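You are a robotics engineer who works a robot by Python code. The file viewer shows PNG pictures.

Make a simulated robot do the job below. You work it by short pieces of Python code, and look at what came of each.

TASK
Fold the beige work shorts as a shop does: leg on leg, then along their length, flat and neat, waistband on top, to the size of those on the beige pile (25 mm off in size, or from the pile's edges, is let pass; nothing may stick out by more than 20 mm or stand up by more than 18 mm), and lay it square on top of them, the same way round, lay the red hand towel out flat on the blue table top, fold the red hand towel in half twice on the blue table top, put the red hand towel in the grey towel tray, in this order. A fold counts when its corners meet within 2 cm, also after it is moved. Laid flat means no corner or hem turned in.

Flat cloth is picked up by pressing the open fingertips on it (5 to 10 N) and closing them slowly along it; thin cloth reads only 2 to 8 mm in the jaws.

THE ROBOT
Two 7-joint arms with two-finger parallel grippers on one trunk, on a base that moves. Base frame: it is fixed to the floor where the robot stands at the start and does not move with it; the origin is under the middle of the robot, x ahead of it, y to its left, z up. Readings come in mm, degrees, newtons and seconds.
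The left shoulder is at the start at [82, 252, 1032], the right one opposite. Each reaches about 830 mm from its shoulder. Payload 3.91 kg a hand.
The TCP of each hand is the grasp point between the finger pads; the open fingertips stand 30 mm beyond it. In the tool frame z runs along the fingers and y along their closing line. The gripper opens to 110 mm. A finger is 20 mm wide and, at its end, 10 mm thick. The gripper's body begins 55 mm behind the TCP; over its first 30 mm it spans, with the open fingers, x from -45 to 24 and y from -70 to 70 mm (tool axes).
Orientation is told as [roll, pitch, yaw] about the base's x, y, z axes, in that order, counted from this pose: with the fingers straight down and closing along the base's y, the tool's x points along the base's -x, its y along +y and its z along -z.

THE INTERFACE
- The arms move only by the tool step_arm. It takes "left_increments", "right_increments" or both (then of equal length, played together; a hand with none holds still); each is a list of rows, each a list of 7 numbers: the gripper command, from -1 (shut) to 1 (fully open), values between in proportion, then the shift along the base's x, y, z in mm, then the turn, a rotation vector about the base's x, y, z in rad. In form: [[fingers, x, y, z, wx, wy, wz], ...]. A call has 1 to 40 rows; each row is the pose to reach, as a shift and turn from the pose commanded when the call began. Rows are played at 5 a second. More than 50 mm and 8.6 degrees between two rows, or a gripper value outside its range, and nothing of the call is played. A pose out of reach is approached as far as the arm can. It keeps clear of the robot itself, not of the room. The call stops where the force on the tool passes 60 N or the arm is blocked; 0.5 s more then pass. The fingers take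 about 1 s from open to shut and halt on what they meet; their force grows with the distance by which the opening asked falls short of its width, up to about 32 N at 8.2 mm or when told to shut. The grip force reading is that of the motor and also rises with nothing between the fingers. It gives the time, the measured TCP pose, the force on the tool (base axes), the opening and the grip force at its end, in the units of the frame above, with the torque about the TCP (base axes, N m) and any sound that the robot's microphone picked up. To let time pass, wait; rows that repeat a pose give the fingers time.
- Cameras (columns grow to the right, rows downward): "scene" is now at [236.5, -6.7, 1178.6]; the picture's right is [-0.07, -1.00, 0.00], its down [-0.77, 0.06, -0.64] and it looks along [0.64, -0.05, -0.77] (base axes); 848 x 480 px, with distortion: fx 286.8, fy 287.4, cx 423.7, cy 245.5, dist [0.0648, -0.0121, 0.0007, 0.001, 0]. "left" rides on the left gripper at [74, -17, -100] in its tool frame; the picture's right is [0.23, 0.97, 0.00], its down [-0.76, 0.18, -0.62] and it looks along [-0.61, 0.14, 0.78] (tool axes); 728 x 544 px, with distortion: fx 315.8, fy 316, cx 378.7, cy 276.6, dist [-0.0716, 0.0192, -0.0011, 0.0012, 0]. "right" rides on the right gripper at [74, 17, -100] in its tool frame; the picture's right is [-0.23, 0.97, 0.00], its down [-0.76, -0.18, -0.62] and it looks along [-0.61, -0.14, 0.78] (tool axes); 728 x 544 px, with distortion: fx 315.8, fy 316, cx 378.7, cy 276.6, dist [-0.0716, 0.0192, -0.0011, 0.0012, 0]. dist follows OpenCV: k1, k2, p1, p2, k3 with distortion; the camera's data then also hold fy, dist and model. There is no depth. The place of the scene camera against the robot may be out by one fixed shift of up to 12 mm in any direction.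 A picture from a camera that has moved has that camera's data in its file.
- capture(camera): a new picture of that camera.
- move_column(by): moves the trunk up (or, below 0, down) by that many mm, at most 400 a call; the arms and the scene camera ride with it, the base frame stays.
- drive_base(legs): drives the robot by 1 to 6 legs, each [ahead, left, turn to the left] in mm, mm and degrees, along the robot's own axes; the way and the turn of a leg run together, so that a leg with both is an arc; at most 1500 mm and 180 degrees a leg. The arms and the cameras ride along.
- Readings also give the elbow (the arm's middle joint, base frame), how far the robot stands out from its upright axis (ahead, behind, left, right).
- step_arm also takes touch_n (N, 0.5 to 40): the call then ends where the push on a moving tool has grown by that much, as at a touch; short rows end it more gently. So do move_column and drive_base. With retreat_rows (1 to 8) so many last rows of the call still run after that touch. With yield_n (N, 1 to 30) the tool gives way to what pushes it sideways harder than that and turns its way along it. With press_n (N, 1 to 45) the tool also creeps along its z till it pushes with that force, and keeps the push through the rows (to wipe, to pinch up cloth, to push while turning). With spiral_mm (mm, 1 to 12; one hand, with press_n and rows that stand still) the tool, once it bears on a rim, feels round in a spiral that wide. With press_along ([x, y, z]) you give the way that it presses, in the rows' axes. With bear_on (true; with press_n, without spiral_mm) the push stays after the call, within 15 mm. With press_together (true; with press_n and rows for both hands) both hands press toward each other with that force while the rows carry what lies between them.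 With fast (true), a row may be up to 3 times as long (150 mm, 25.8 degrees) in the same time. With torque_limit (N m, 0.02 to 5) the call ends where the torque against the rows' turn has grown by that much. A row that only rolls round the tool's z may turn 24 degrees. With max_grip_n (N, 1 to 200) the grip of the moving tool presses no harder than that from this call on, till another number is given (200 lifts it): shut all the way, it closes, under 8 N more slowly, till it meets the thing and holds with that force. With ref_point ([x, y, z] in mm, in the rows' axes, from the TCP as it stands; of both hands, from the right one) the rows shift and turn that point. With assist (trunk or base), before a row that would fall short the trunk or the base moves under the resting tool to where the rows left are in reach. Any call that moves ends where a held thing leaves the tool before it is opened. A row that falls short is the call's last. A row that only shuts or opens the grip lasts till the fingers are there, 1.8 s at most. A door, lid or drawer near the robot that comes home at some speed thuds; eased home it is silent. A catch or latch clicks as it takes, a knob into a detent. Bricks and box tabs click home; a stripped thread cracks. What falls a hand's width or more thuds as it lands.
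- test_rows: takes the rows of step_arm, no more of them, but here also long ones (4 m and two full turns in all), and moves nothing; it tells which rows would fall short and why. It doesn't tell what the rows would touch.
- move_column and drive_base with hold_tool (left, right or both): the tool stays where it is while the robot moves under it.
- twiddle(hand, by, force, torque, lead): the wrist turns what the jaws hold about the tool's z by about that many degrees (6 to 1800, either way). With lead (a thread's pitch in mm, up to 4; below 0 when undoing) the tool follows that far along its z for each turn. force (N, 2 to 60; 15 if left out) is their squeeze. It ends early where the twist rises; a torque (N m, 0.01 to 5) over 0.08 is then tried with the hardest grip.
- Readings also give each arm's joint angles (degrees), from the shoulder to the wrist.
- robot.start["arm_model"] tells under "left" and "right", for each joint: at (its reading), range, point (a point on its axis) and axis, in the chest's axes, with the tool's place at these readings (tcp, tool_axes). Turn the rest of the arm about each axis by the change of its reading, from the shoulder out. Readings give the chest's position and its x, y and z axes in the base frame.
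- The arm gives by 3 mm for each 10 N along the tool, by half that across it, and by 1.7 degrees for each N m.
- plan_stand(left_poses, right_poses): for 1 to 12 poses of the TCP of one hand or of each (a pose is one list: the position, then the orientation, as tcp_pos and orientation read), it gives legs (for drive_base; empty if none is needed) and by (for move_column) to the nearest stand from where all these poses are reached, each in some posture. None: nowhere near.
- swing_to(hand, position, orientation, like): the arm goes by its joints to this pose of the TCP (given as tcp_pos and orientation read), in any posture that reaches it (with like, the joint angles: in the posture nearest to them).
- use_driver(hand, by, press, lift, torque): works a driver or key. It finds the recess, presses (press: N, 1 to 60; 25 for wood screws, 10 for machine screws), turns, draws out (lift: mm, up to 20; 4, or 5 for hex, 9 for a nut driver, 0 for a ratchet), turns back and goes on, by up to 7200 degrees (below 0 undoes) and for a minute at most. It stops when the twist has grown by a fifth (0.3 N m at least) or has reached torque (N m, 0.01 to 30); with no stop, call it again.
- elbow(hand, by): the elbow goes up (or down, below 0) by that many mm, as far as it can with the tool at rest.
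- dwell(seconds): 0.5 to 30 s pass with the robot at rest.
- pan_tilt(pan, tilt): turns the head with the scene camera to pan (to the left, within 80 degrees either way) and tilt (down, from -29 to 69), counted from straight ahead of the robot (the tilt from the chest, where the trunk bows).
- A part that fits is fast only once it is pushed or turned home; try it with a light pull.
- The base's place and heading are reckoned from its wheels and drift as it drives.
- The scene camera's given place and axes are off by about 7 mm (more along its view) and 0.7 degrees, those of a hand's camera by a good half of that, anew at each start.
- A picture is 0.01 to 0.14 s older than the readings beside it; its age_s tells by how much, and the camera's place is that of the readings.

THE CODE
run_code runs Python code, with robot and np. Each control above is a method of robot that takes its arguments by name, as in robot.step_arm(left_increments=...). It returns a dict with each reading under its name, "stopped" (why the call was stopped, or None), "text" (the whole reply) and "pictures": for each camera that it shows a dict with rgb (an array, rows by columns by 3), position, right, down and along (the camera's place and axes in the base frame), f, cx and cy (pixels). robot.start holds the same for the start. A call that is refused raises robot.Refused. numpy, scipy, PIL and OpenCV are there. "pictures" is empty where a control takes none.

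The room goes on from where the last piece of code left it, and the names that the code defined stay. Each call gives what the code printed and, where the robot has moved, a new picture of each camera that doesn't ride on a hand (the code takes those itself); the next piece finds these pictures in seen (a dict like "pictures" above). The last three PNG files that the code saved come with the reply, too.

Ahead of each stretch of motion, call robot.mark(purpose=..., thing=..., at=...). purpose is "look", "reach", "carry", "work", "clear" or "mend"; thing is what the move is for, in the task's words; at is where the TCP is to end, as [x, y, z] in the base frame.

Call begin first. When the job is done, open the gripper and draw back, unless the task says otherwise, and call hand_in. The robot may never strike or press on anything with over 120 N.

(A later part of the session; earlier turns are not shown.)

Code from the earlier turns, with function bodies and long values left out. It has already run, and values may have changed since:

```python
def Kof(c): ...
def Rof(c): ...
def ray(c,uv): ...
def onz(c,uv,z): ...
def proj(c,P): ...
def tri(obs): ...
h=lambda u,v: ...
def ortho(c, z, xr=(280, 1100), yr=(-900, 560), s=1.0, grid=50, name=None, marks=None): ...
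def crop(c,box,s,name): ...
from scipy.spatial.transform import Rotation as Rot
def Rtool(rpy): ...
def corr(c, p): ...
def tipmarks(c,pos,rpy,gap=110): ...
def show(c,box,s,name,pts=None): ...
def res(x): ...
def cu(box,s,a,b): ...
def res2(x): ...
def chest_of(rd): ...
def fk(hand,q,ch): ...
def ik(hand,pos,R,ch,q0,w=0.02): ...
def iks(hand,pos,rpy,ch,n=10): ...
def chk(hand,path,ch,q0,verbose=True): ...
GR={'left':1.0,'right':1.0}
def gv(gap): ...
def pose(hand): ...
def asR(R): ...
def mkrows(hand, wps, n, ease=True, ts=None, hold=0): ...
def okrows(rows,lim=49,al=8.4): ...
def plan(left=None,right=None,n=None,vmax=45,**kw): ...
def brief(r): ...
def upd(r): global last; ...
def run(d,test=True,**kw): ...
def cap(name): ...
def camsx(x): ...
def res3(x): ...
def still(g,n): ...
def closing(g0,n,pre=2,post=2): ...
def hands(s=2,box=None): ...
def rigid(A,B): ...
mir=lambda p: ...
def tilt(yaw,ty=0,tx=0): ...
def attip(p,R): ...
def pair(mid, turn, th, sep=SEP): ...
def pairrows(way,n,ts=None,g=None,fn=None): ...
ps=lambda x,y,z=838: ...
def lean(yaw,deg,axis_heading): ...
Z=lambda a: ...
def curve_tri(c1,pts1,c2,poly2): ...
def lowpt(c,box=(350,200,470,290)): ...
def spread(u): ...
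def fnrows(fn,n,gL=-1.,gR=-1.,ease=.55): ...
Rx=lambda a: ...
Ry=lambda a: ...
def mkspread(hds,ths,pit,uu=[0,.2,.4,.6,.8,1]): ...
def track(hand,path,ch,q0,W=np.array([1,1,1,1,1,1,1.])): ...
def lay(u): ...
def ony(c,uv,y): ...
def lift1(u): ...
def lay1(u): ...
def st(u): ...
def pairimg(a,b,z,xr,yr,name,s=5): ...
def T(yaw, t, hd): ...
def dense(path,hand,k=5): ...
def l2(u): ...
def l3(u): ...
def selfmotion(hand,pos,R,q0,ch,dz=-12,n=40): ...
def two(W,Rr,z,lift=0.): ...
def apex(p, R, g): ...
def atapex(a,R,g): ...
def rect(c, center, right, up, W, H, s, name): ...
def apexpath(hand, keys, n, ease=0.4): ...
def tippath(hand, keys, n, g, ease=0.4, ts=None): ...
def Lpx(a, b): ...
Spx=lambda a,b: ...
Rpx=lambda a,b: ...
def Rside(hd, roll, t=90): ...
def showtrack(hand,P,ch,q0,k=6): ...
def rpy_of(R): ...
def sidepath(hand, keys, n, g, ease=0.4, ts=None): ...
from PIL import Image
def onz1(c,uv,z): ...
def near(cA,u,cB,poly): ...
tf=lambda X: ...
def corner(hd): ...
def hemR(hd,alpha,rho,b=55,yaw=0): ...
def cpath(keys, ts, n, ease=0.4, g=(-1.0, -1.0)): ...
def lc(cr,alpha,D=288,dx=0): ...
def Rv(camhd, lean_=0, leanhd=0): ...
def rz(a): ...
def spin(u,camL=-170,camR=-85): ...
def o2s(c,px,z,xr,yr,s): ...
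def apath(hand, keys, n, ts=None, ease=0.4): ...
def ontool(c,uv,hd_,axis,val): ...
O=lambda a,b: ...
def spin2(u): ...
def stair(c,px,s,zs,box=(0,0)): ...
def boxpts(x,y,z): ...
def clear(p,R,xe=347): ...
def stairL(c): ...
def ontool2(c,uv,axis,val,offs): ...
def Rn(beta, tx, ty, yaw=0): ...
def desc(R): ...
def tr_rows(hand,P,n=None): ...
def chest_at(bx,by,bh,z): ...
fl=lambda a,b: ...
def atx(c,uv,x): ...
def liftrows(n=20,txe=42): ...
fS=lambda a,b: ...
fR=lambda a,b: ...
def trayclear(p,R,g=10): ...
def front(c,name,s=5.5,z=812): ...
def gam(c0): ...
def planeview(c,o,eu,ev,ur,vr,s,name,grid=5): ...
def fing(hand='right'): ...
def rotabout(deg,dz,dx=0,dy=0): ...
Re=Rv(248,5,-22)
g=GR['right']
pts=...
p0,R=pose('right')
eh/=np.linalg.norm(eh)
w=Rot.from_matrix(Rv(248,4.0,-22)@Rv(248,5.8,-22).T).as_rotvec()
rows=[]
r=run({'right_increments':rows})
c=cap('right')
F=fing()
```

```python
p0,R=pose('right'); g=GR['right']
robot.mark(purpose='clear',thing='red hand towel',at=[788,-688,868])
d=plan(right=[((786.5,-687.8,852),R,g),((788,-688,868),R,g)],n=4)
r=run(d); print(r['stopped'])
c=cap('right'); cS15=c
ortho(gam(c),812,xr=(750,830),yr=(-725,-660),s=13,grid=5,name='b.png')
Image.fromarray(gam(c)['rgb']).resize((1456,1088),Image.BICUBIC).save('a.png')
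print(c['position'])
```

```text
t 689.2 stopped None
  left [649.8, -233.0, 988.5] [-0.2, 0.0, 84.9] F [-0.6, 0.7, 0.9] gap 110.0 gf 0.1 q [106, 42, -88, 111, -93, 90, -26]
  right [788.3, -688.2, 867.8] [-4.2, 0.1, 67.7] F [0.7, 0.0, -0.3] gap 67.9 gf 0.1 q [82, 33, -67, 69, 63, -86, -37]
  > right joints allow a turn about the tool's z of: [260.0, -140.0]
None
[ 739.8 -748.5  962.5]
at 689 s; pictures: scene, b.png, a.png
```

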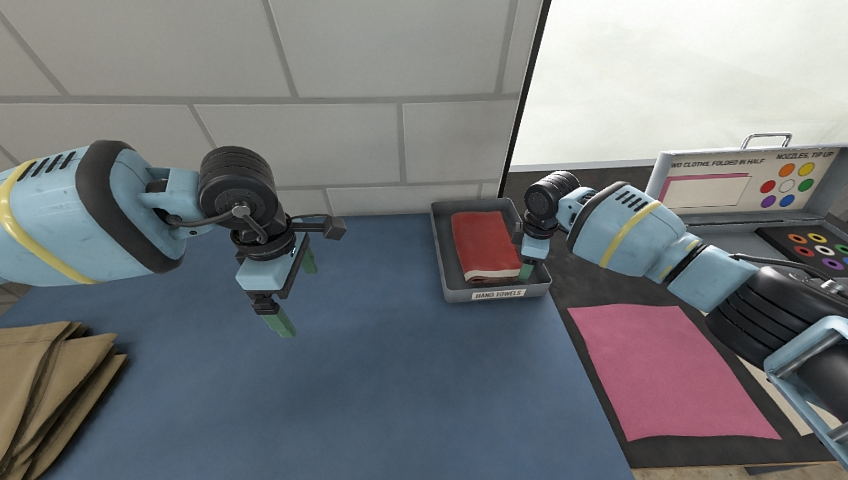

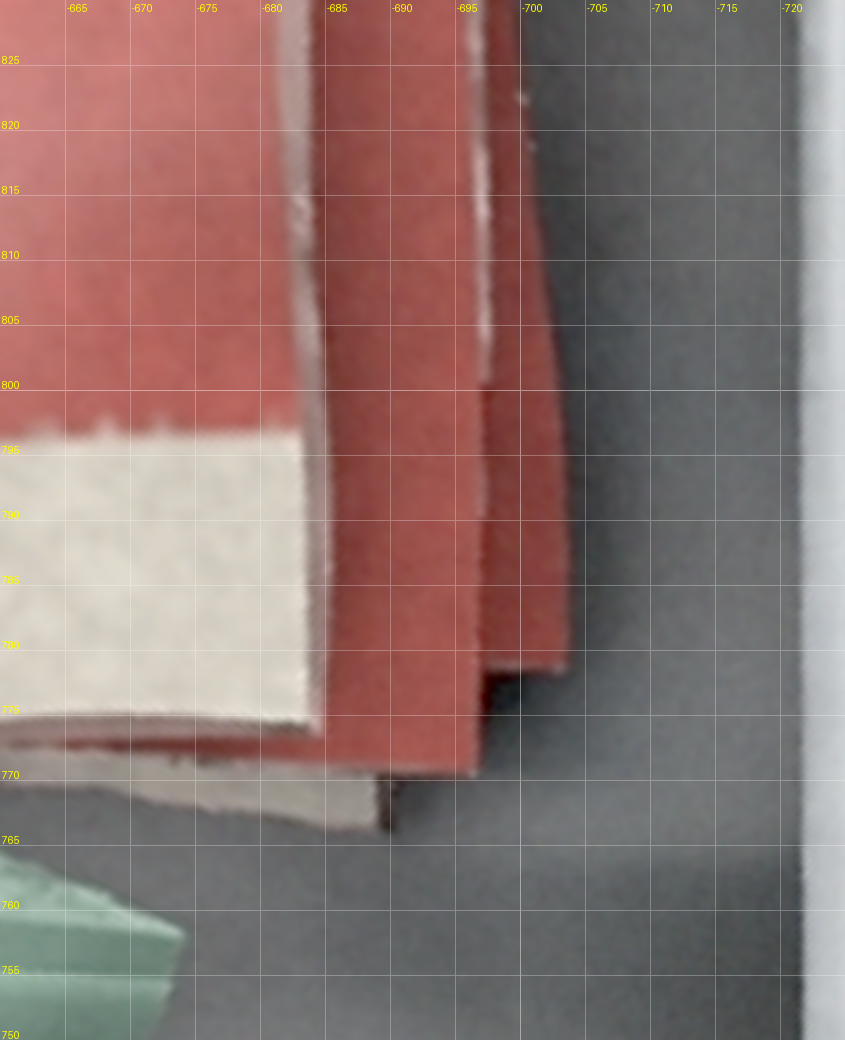

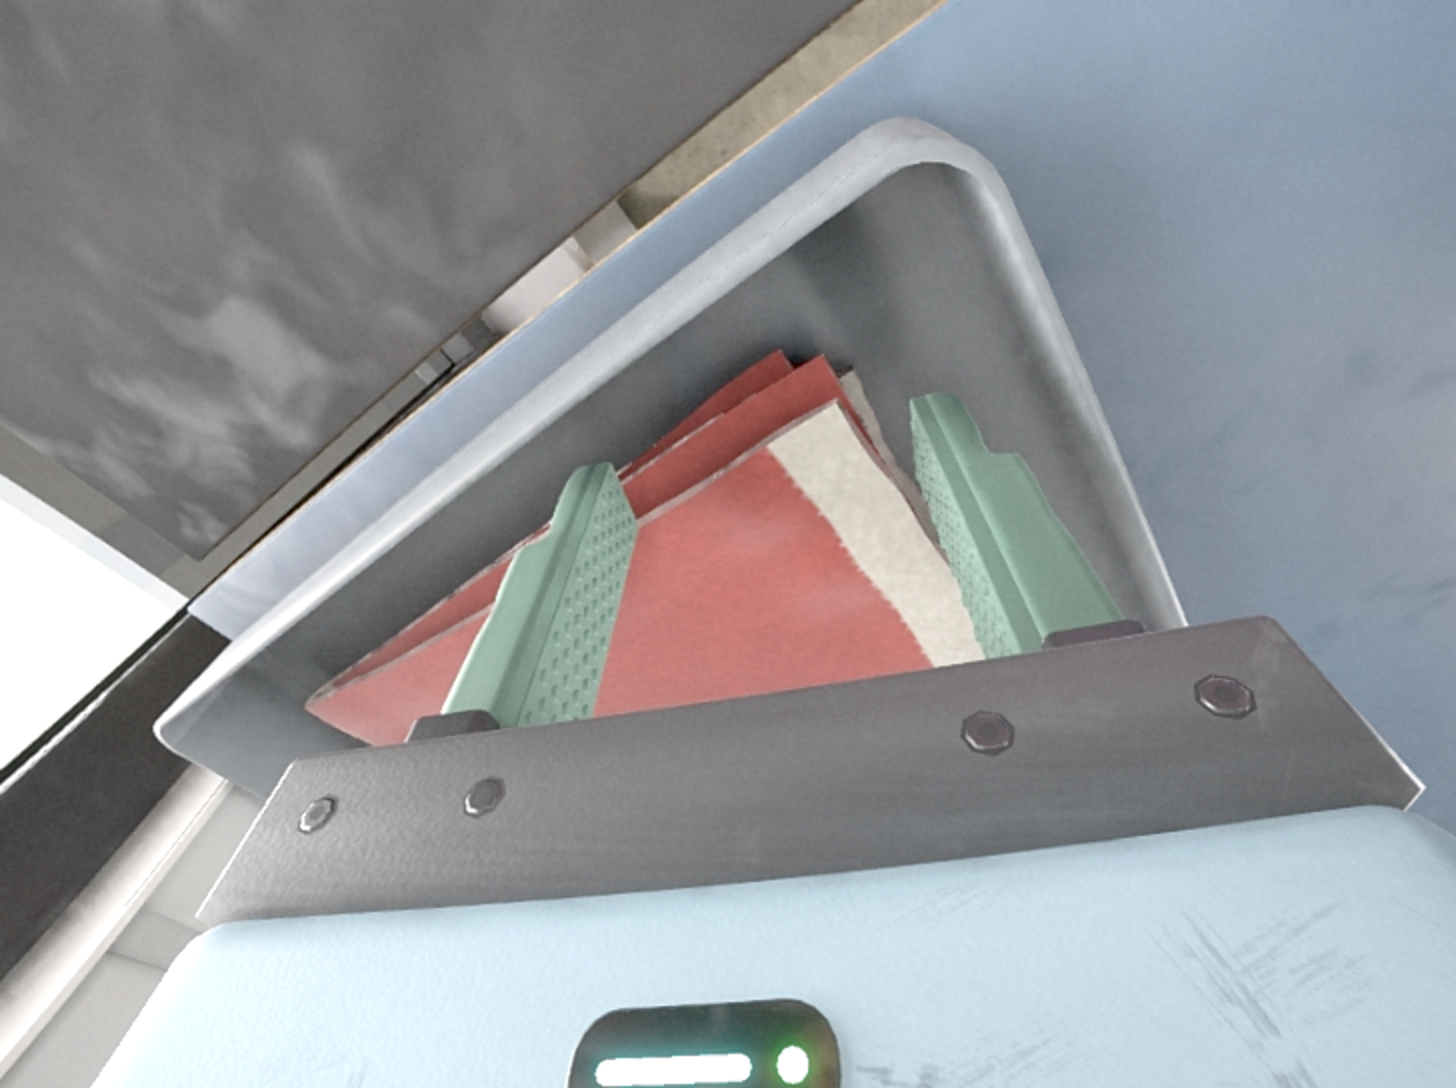

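```python
p0,R=pose('right'); g=GR['right']
robot.mark(purpose='clear',thing='red hand towel',at=[745,-690,920])
d=plan(right=[((786,-689,893),Rv(243,3,-22),g),((768,-690,912),Rv(222,2,-22),gv(90)),((745,-690,920),Rv(200),1.0)])
print(len(d['right_increments']))
r=run(d); print(r['stopped'])
c=cap('right'); cS16=c
ortho(gam(c),812,xr=(750,830),yr=(-725,-660),s=13,grid=5,name='b.png')
Image.fromarray(gam(c)['rgb']).resize((1456,1088),Image.BICUBIC).save('a.png')
print(c['position'])
```

```text
8
t 691.3 stopped None
  left [649.9, -232.9, 988.2] [-0.1, 0.0, 84.9] F [-0.5, 0.2, 0.4] gap 110.0 gf 0.0 q [105, 42, -89, 111, -94, 90, -26]
  right [745.0, -689.9, 919.8] [0.2, -0.3, 20.2] F [0.9, 0.2, -0.1] gap 109.6 gf 0.1 q [80, 38, -58, 83, 66, -98, 15]
  > right joints allow a turn about the tool's z of: [170.0, -190.0]
None
[ 669.6 -701.3 1015.3]
at 691 s; pictures: scene, b.png, a.png
```

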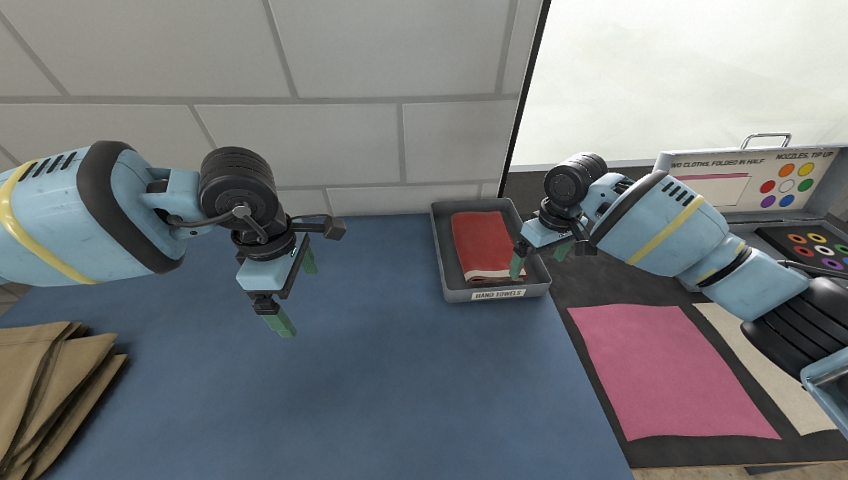

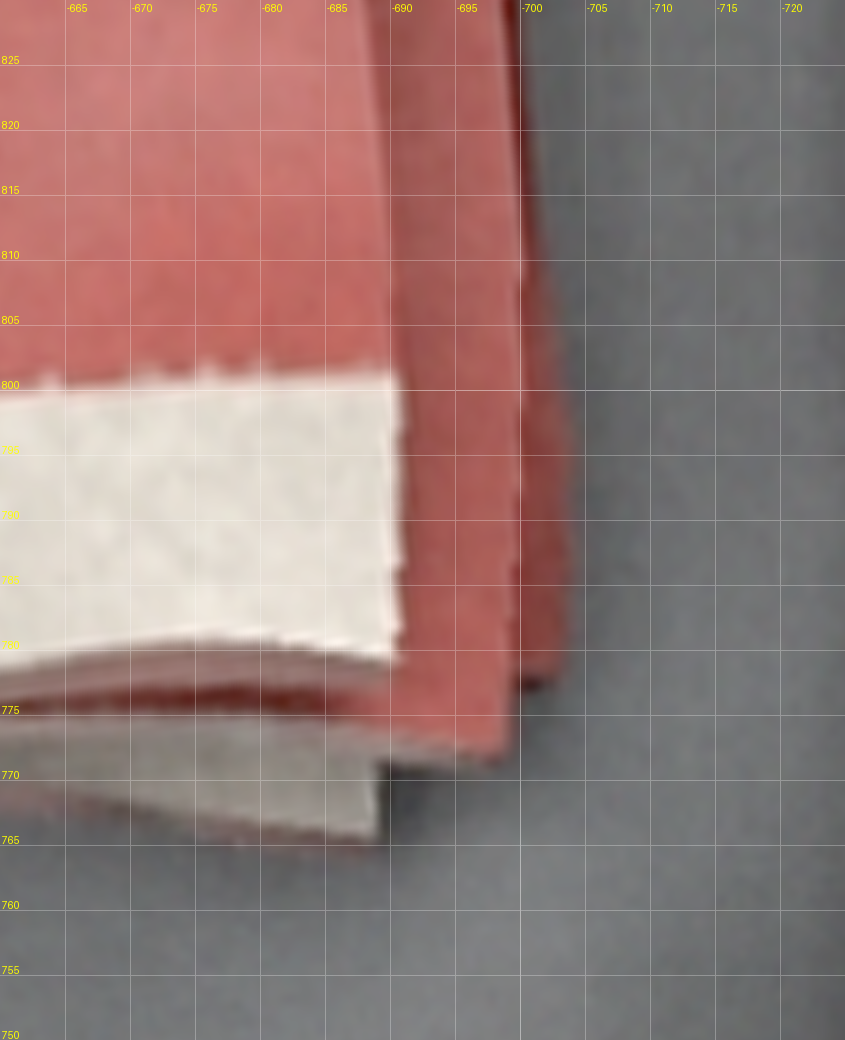

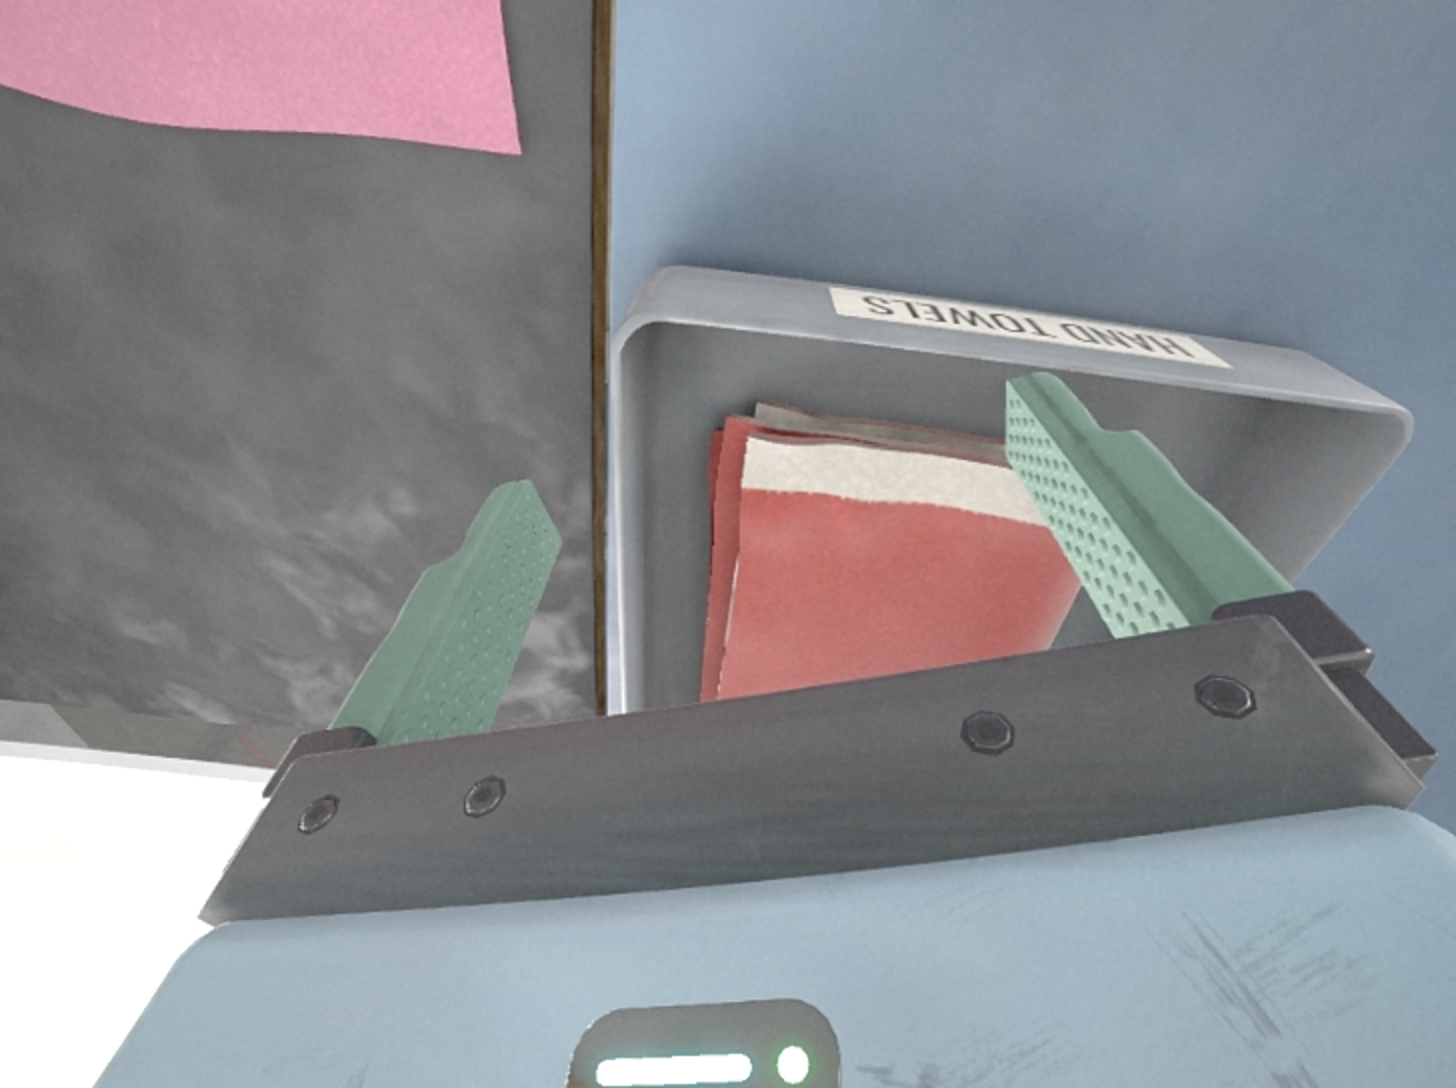

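```python
robot.mark(purpose='clear',thing='red hand towel',at=[680,-660,1005])
d=plan(right=[((680,-660,1005),Rv(190,10,0),1.0)])
r=run(d); print(r['stopped'])
c=cap('right'); cS17=c
Image.fromarray(gam(c)['rgb']).resize((1456,1088),Image.BICUBIC).save('a.png')
cs=cap('scene')
Image.fromarray(cs['rgb']).resize((1696,960),Image.BICUBIC).save('c.png')
cl=cap('left')
Image.fromarray(cl['rgb']).resize((1456,1088),Image.BICUBIC).save('b.png')
```

```text
t 692.6 stopped None
  left [649.9, -232.8, 988.0] [-0.1, 0.0, 84.9] F [-0.7, 0.6, 0.5] gap 110.0 gf 0.1 q [105, 42, -89, 111, -94, 90, -26]
  right [679.4, -659.3, 1005.4] [-2.0, -9.9, 9.9] F [0.6, 0.1, -0.4] gap 109.6 gf 0.0 q [82, 47, -56, 111, 68, -103, 44]
  > right joints allow a turn about the tool's z of: [130.0, -220.0]
None
at 693 s; pictures: scene, a.png, c.png, b.png
```

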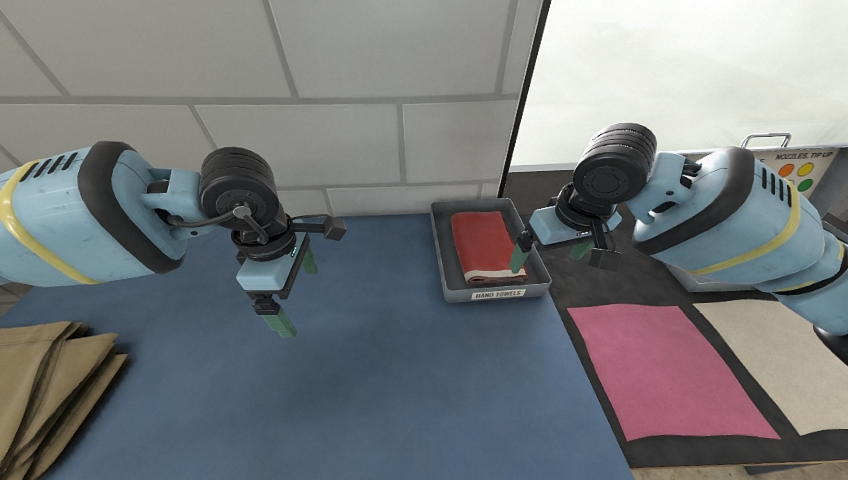

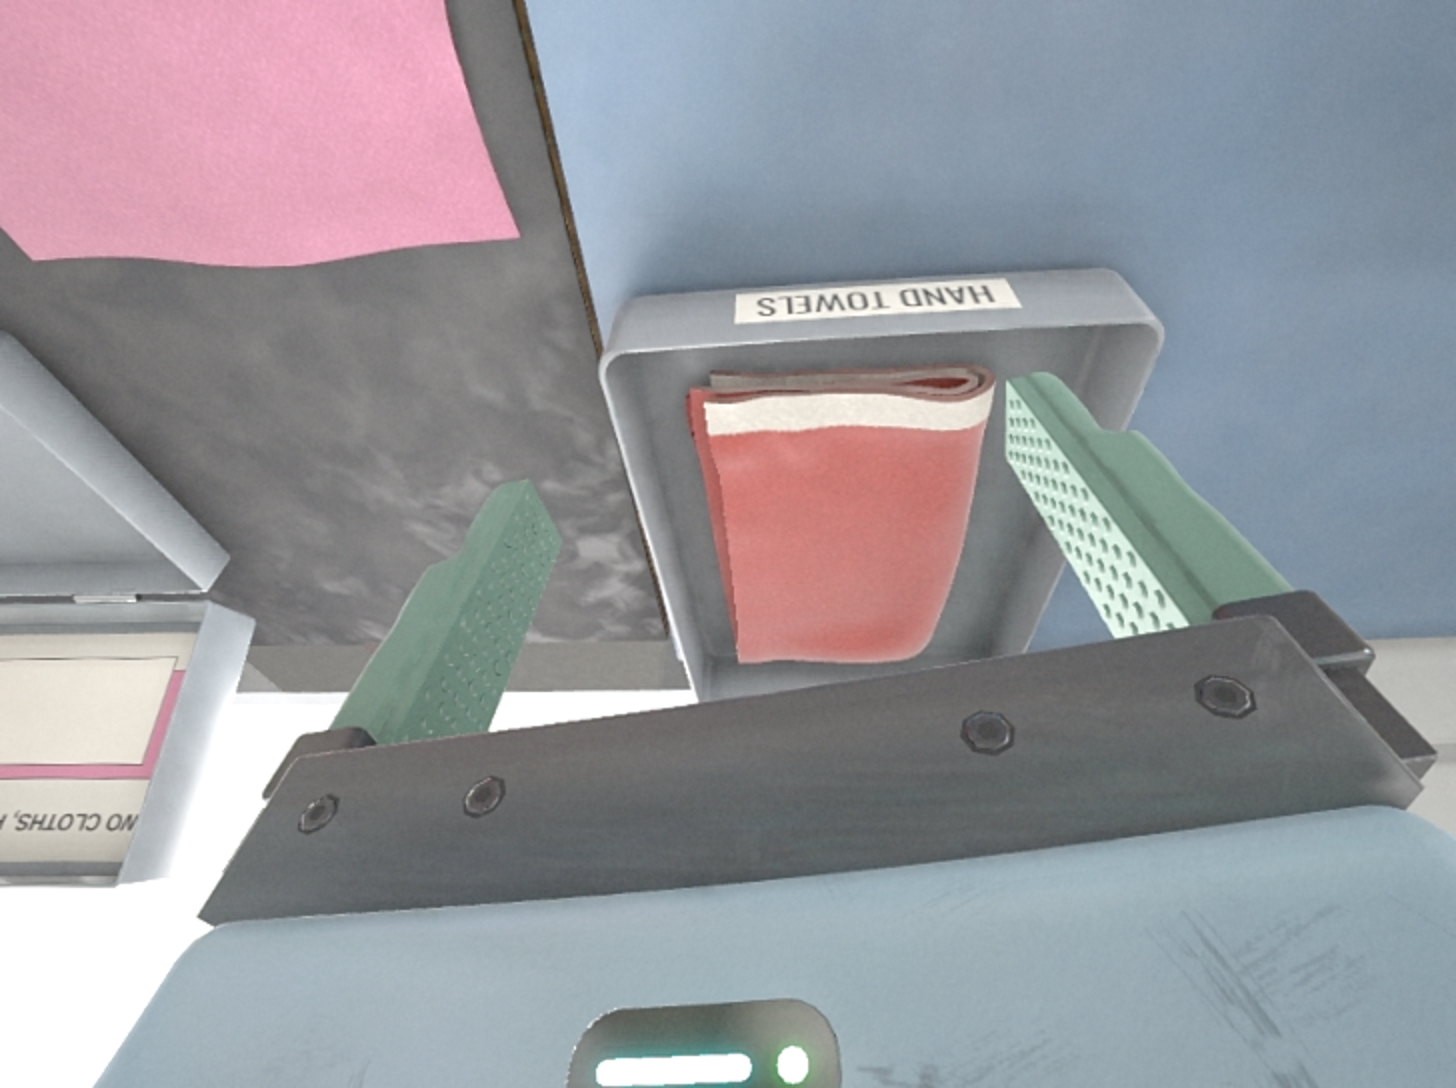

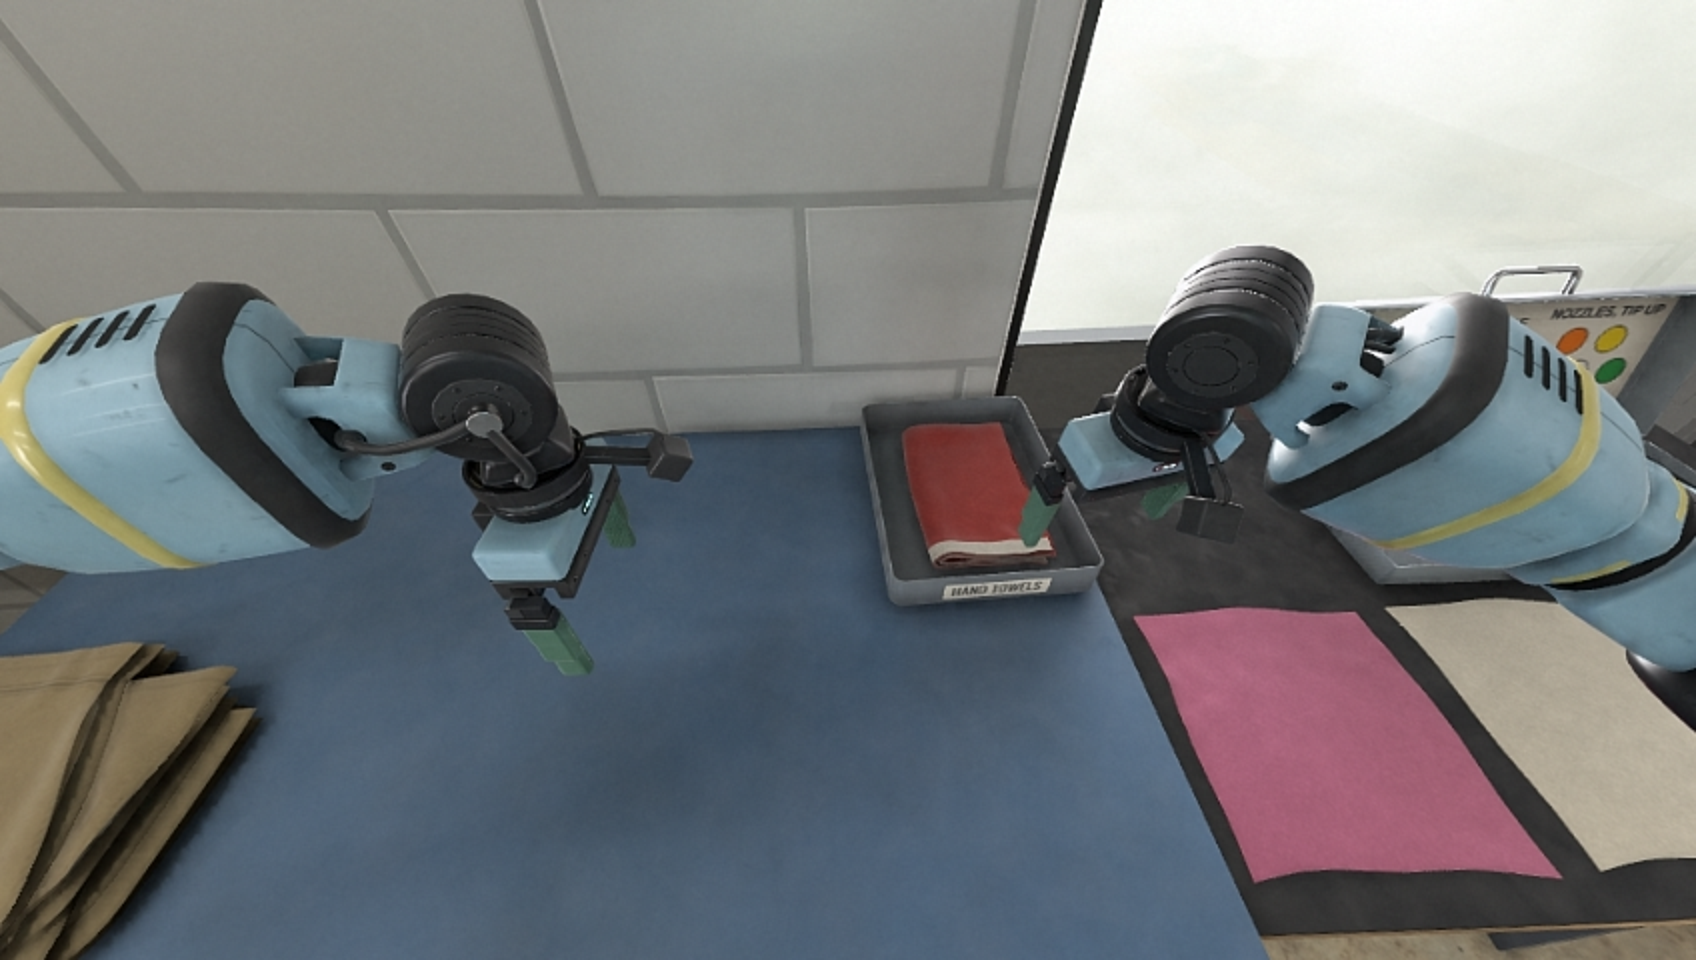

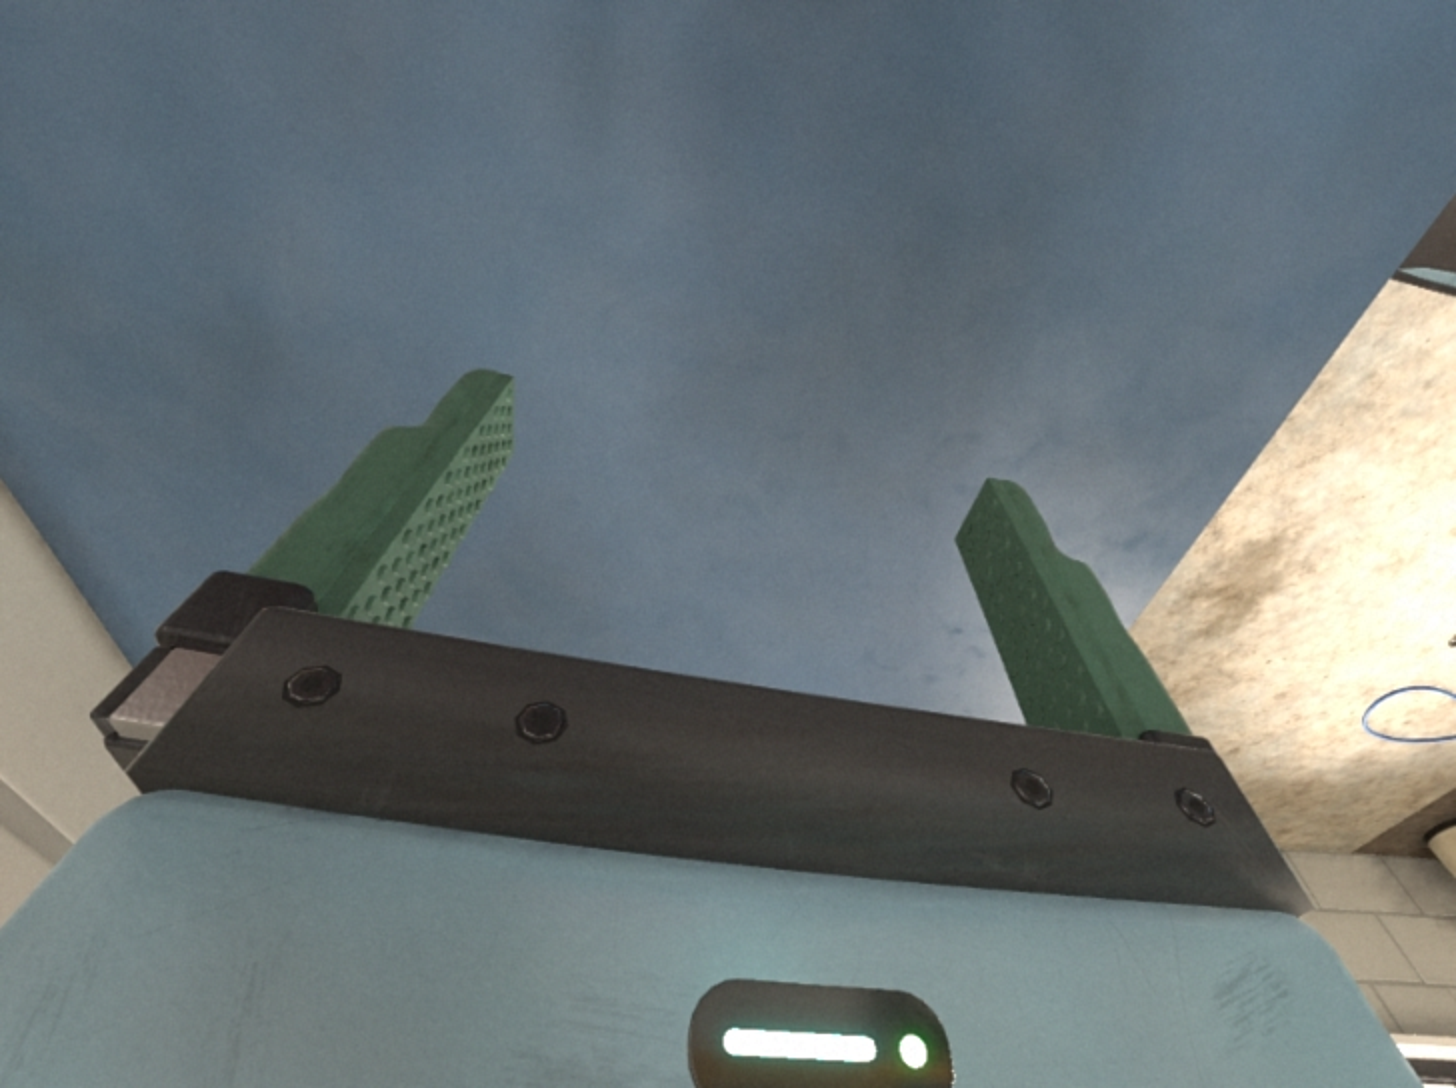

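Request:
hand_in()

```text
Handed in.
```

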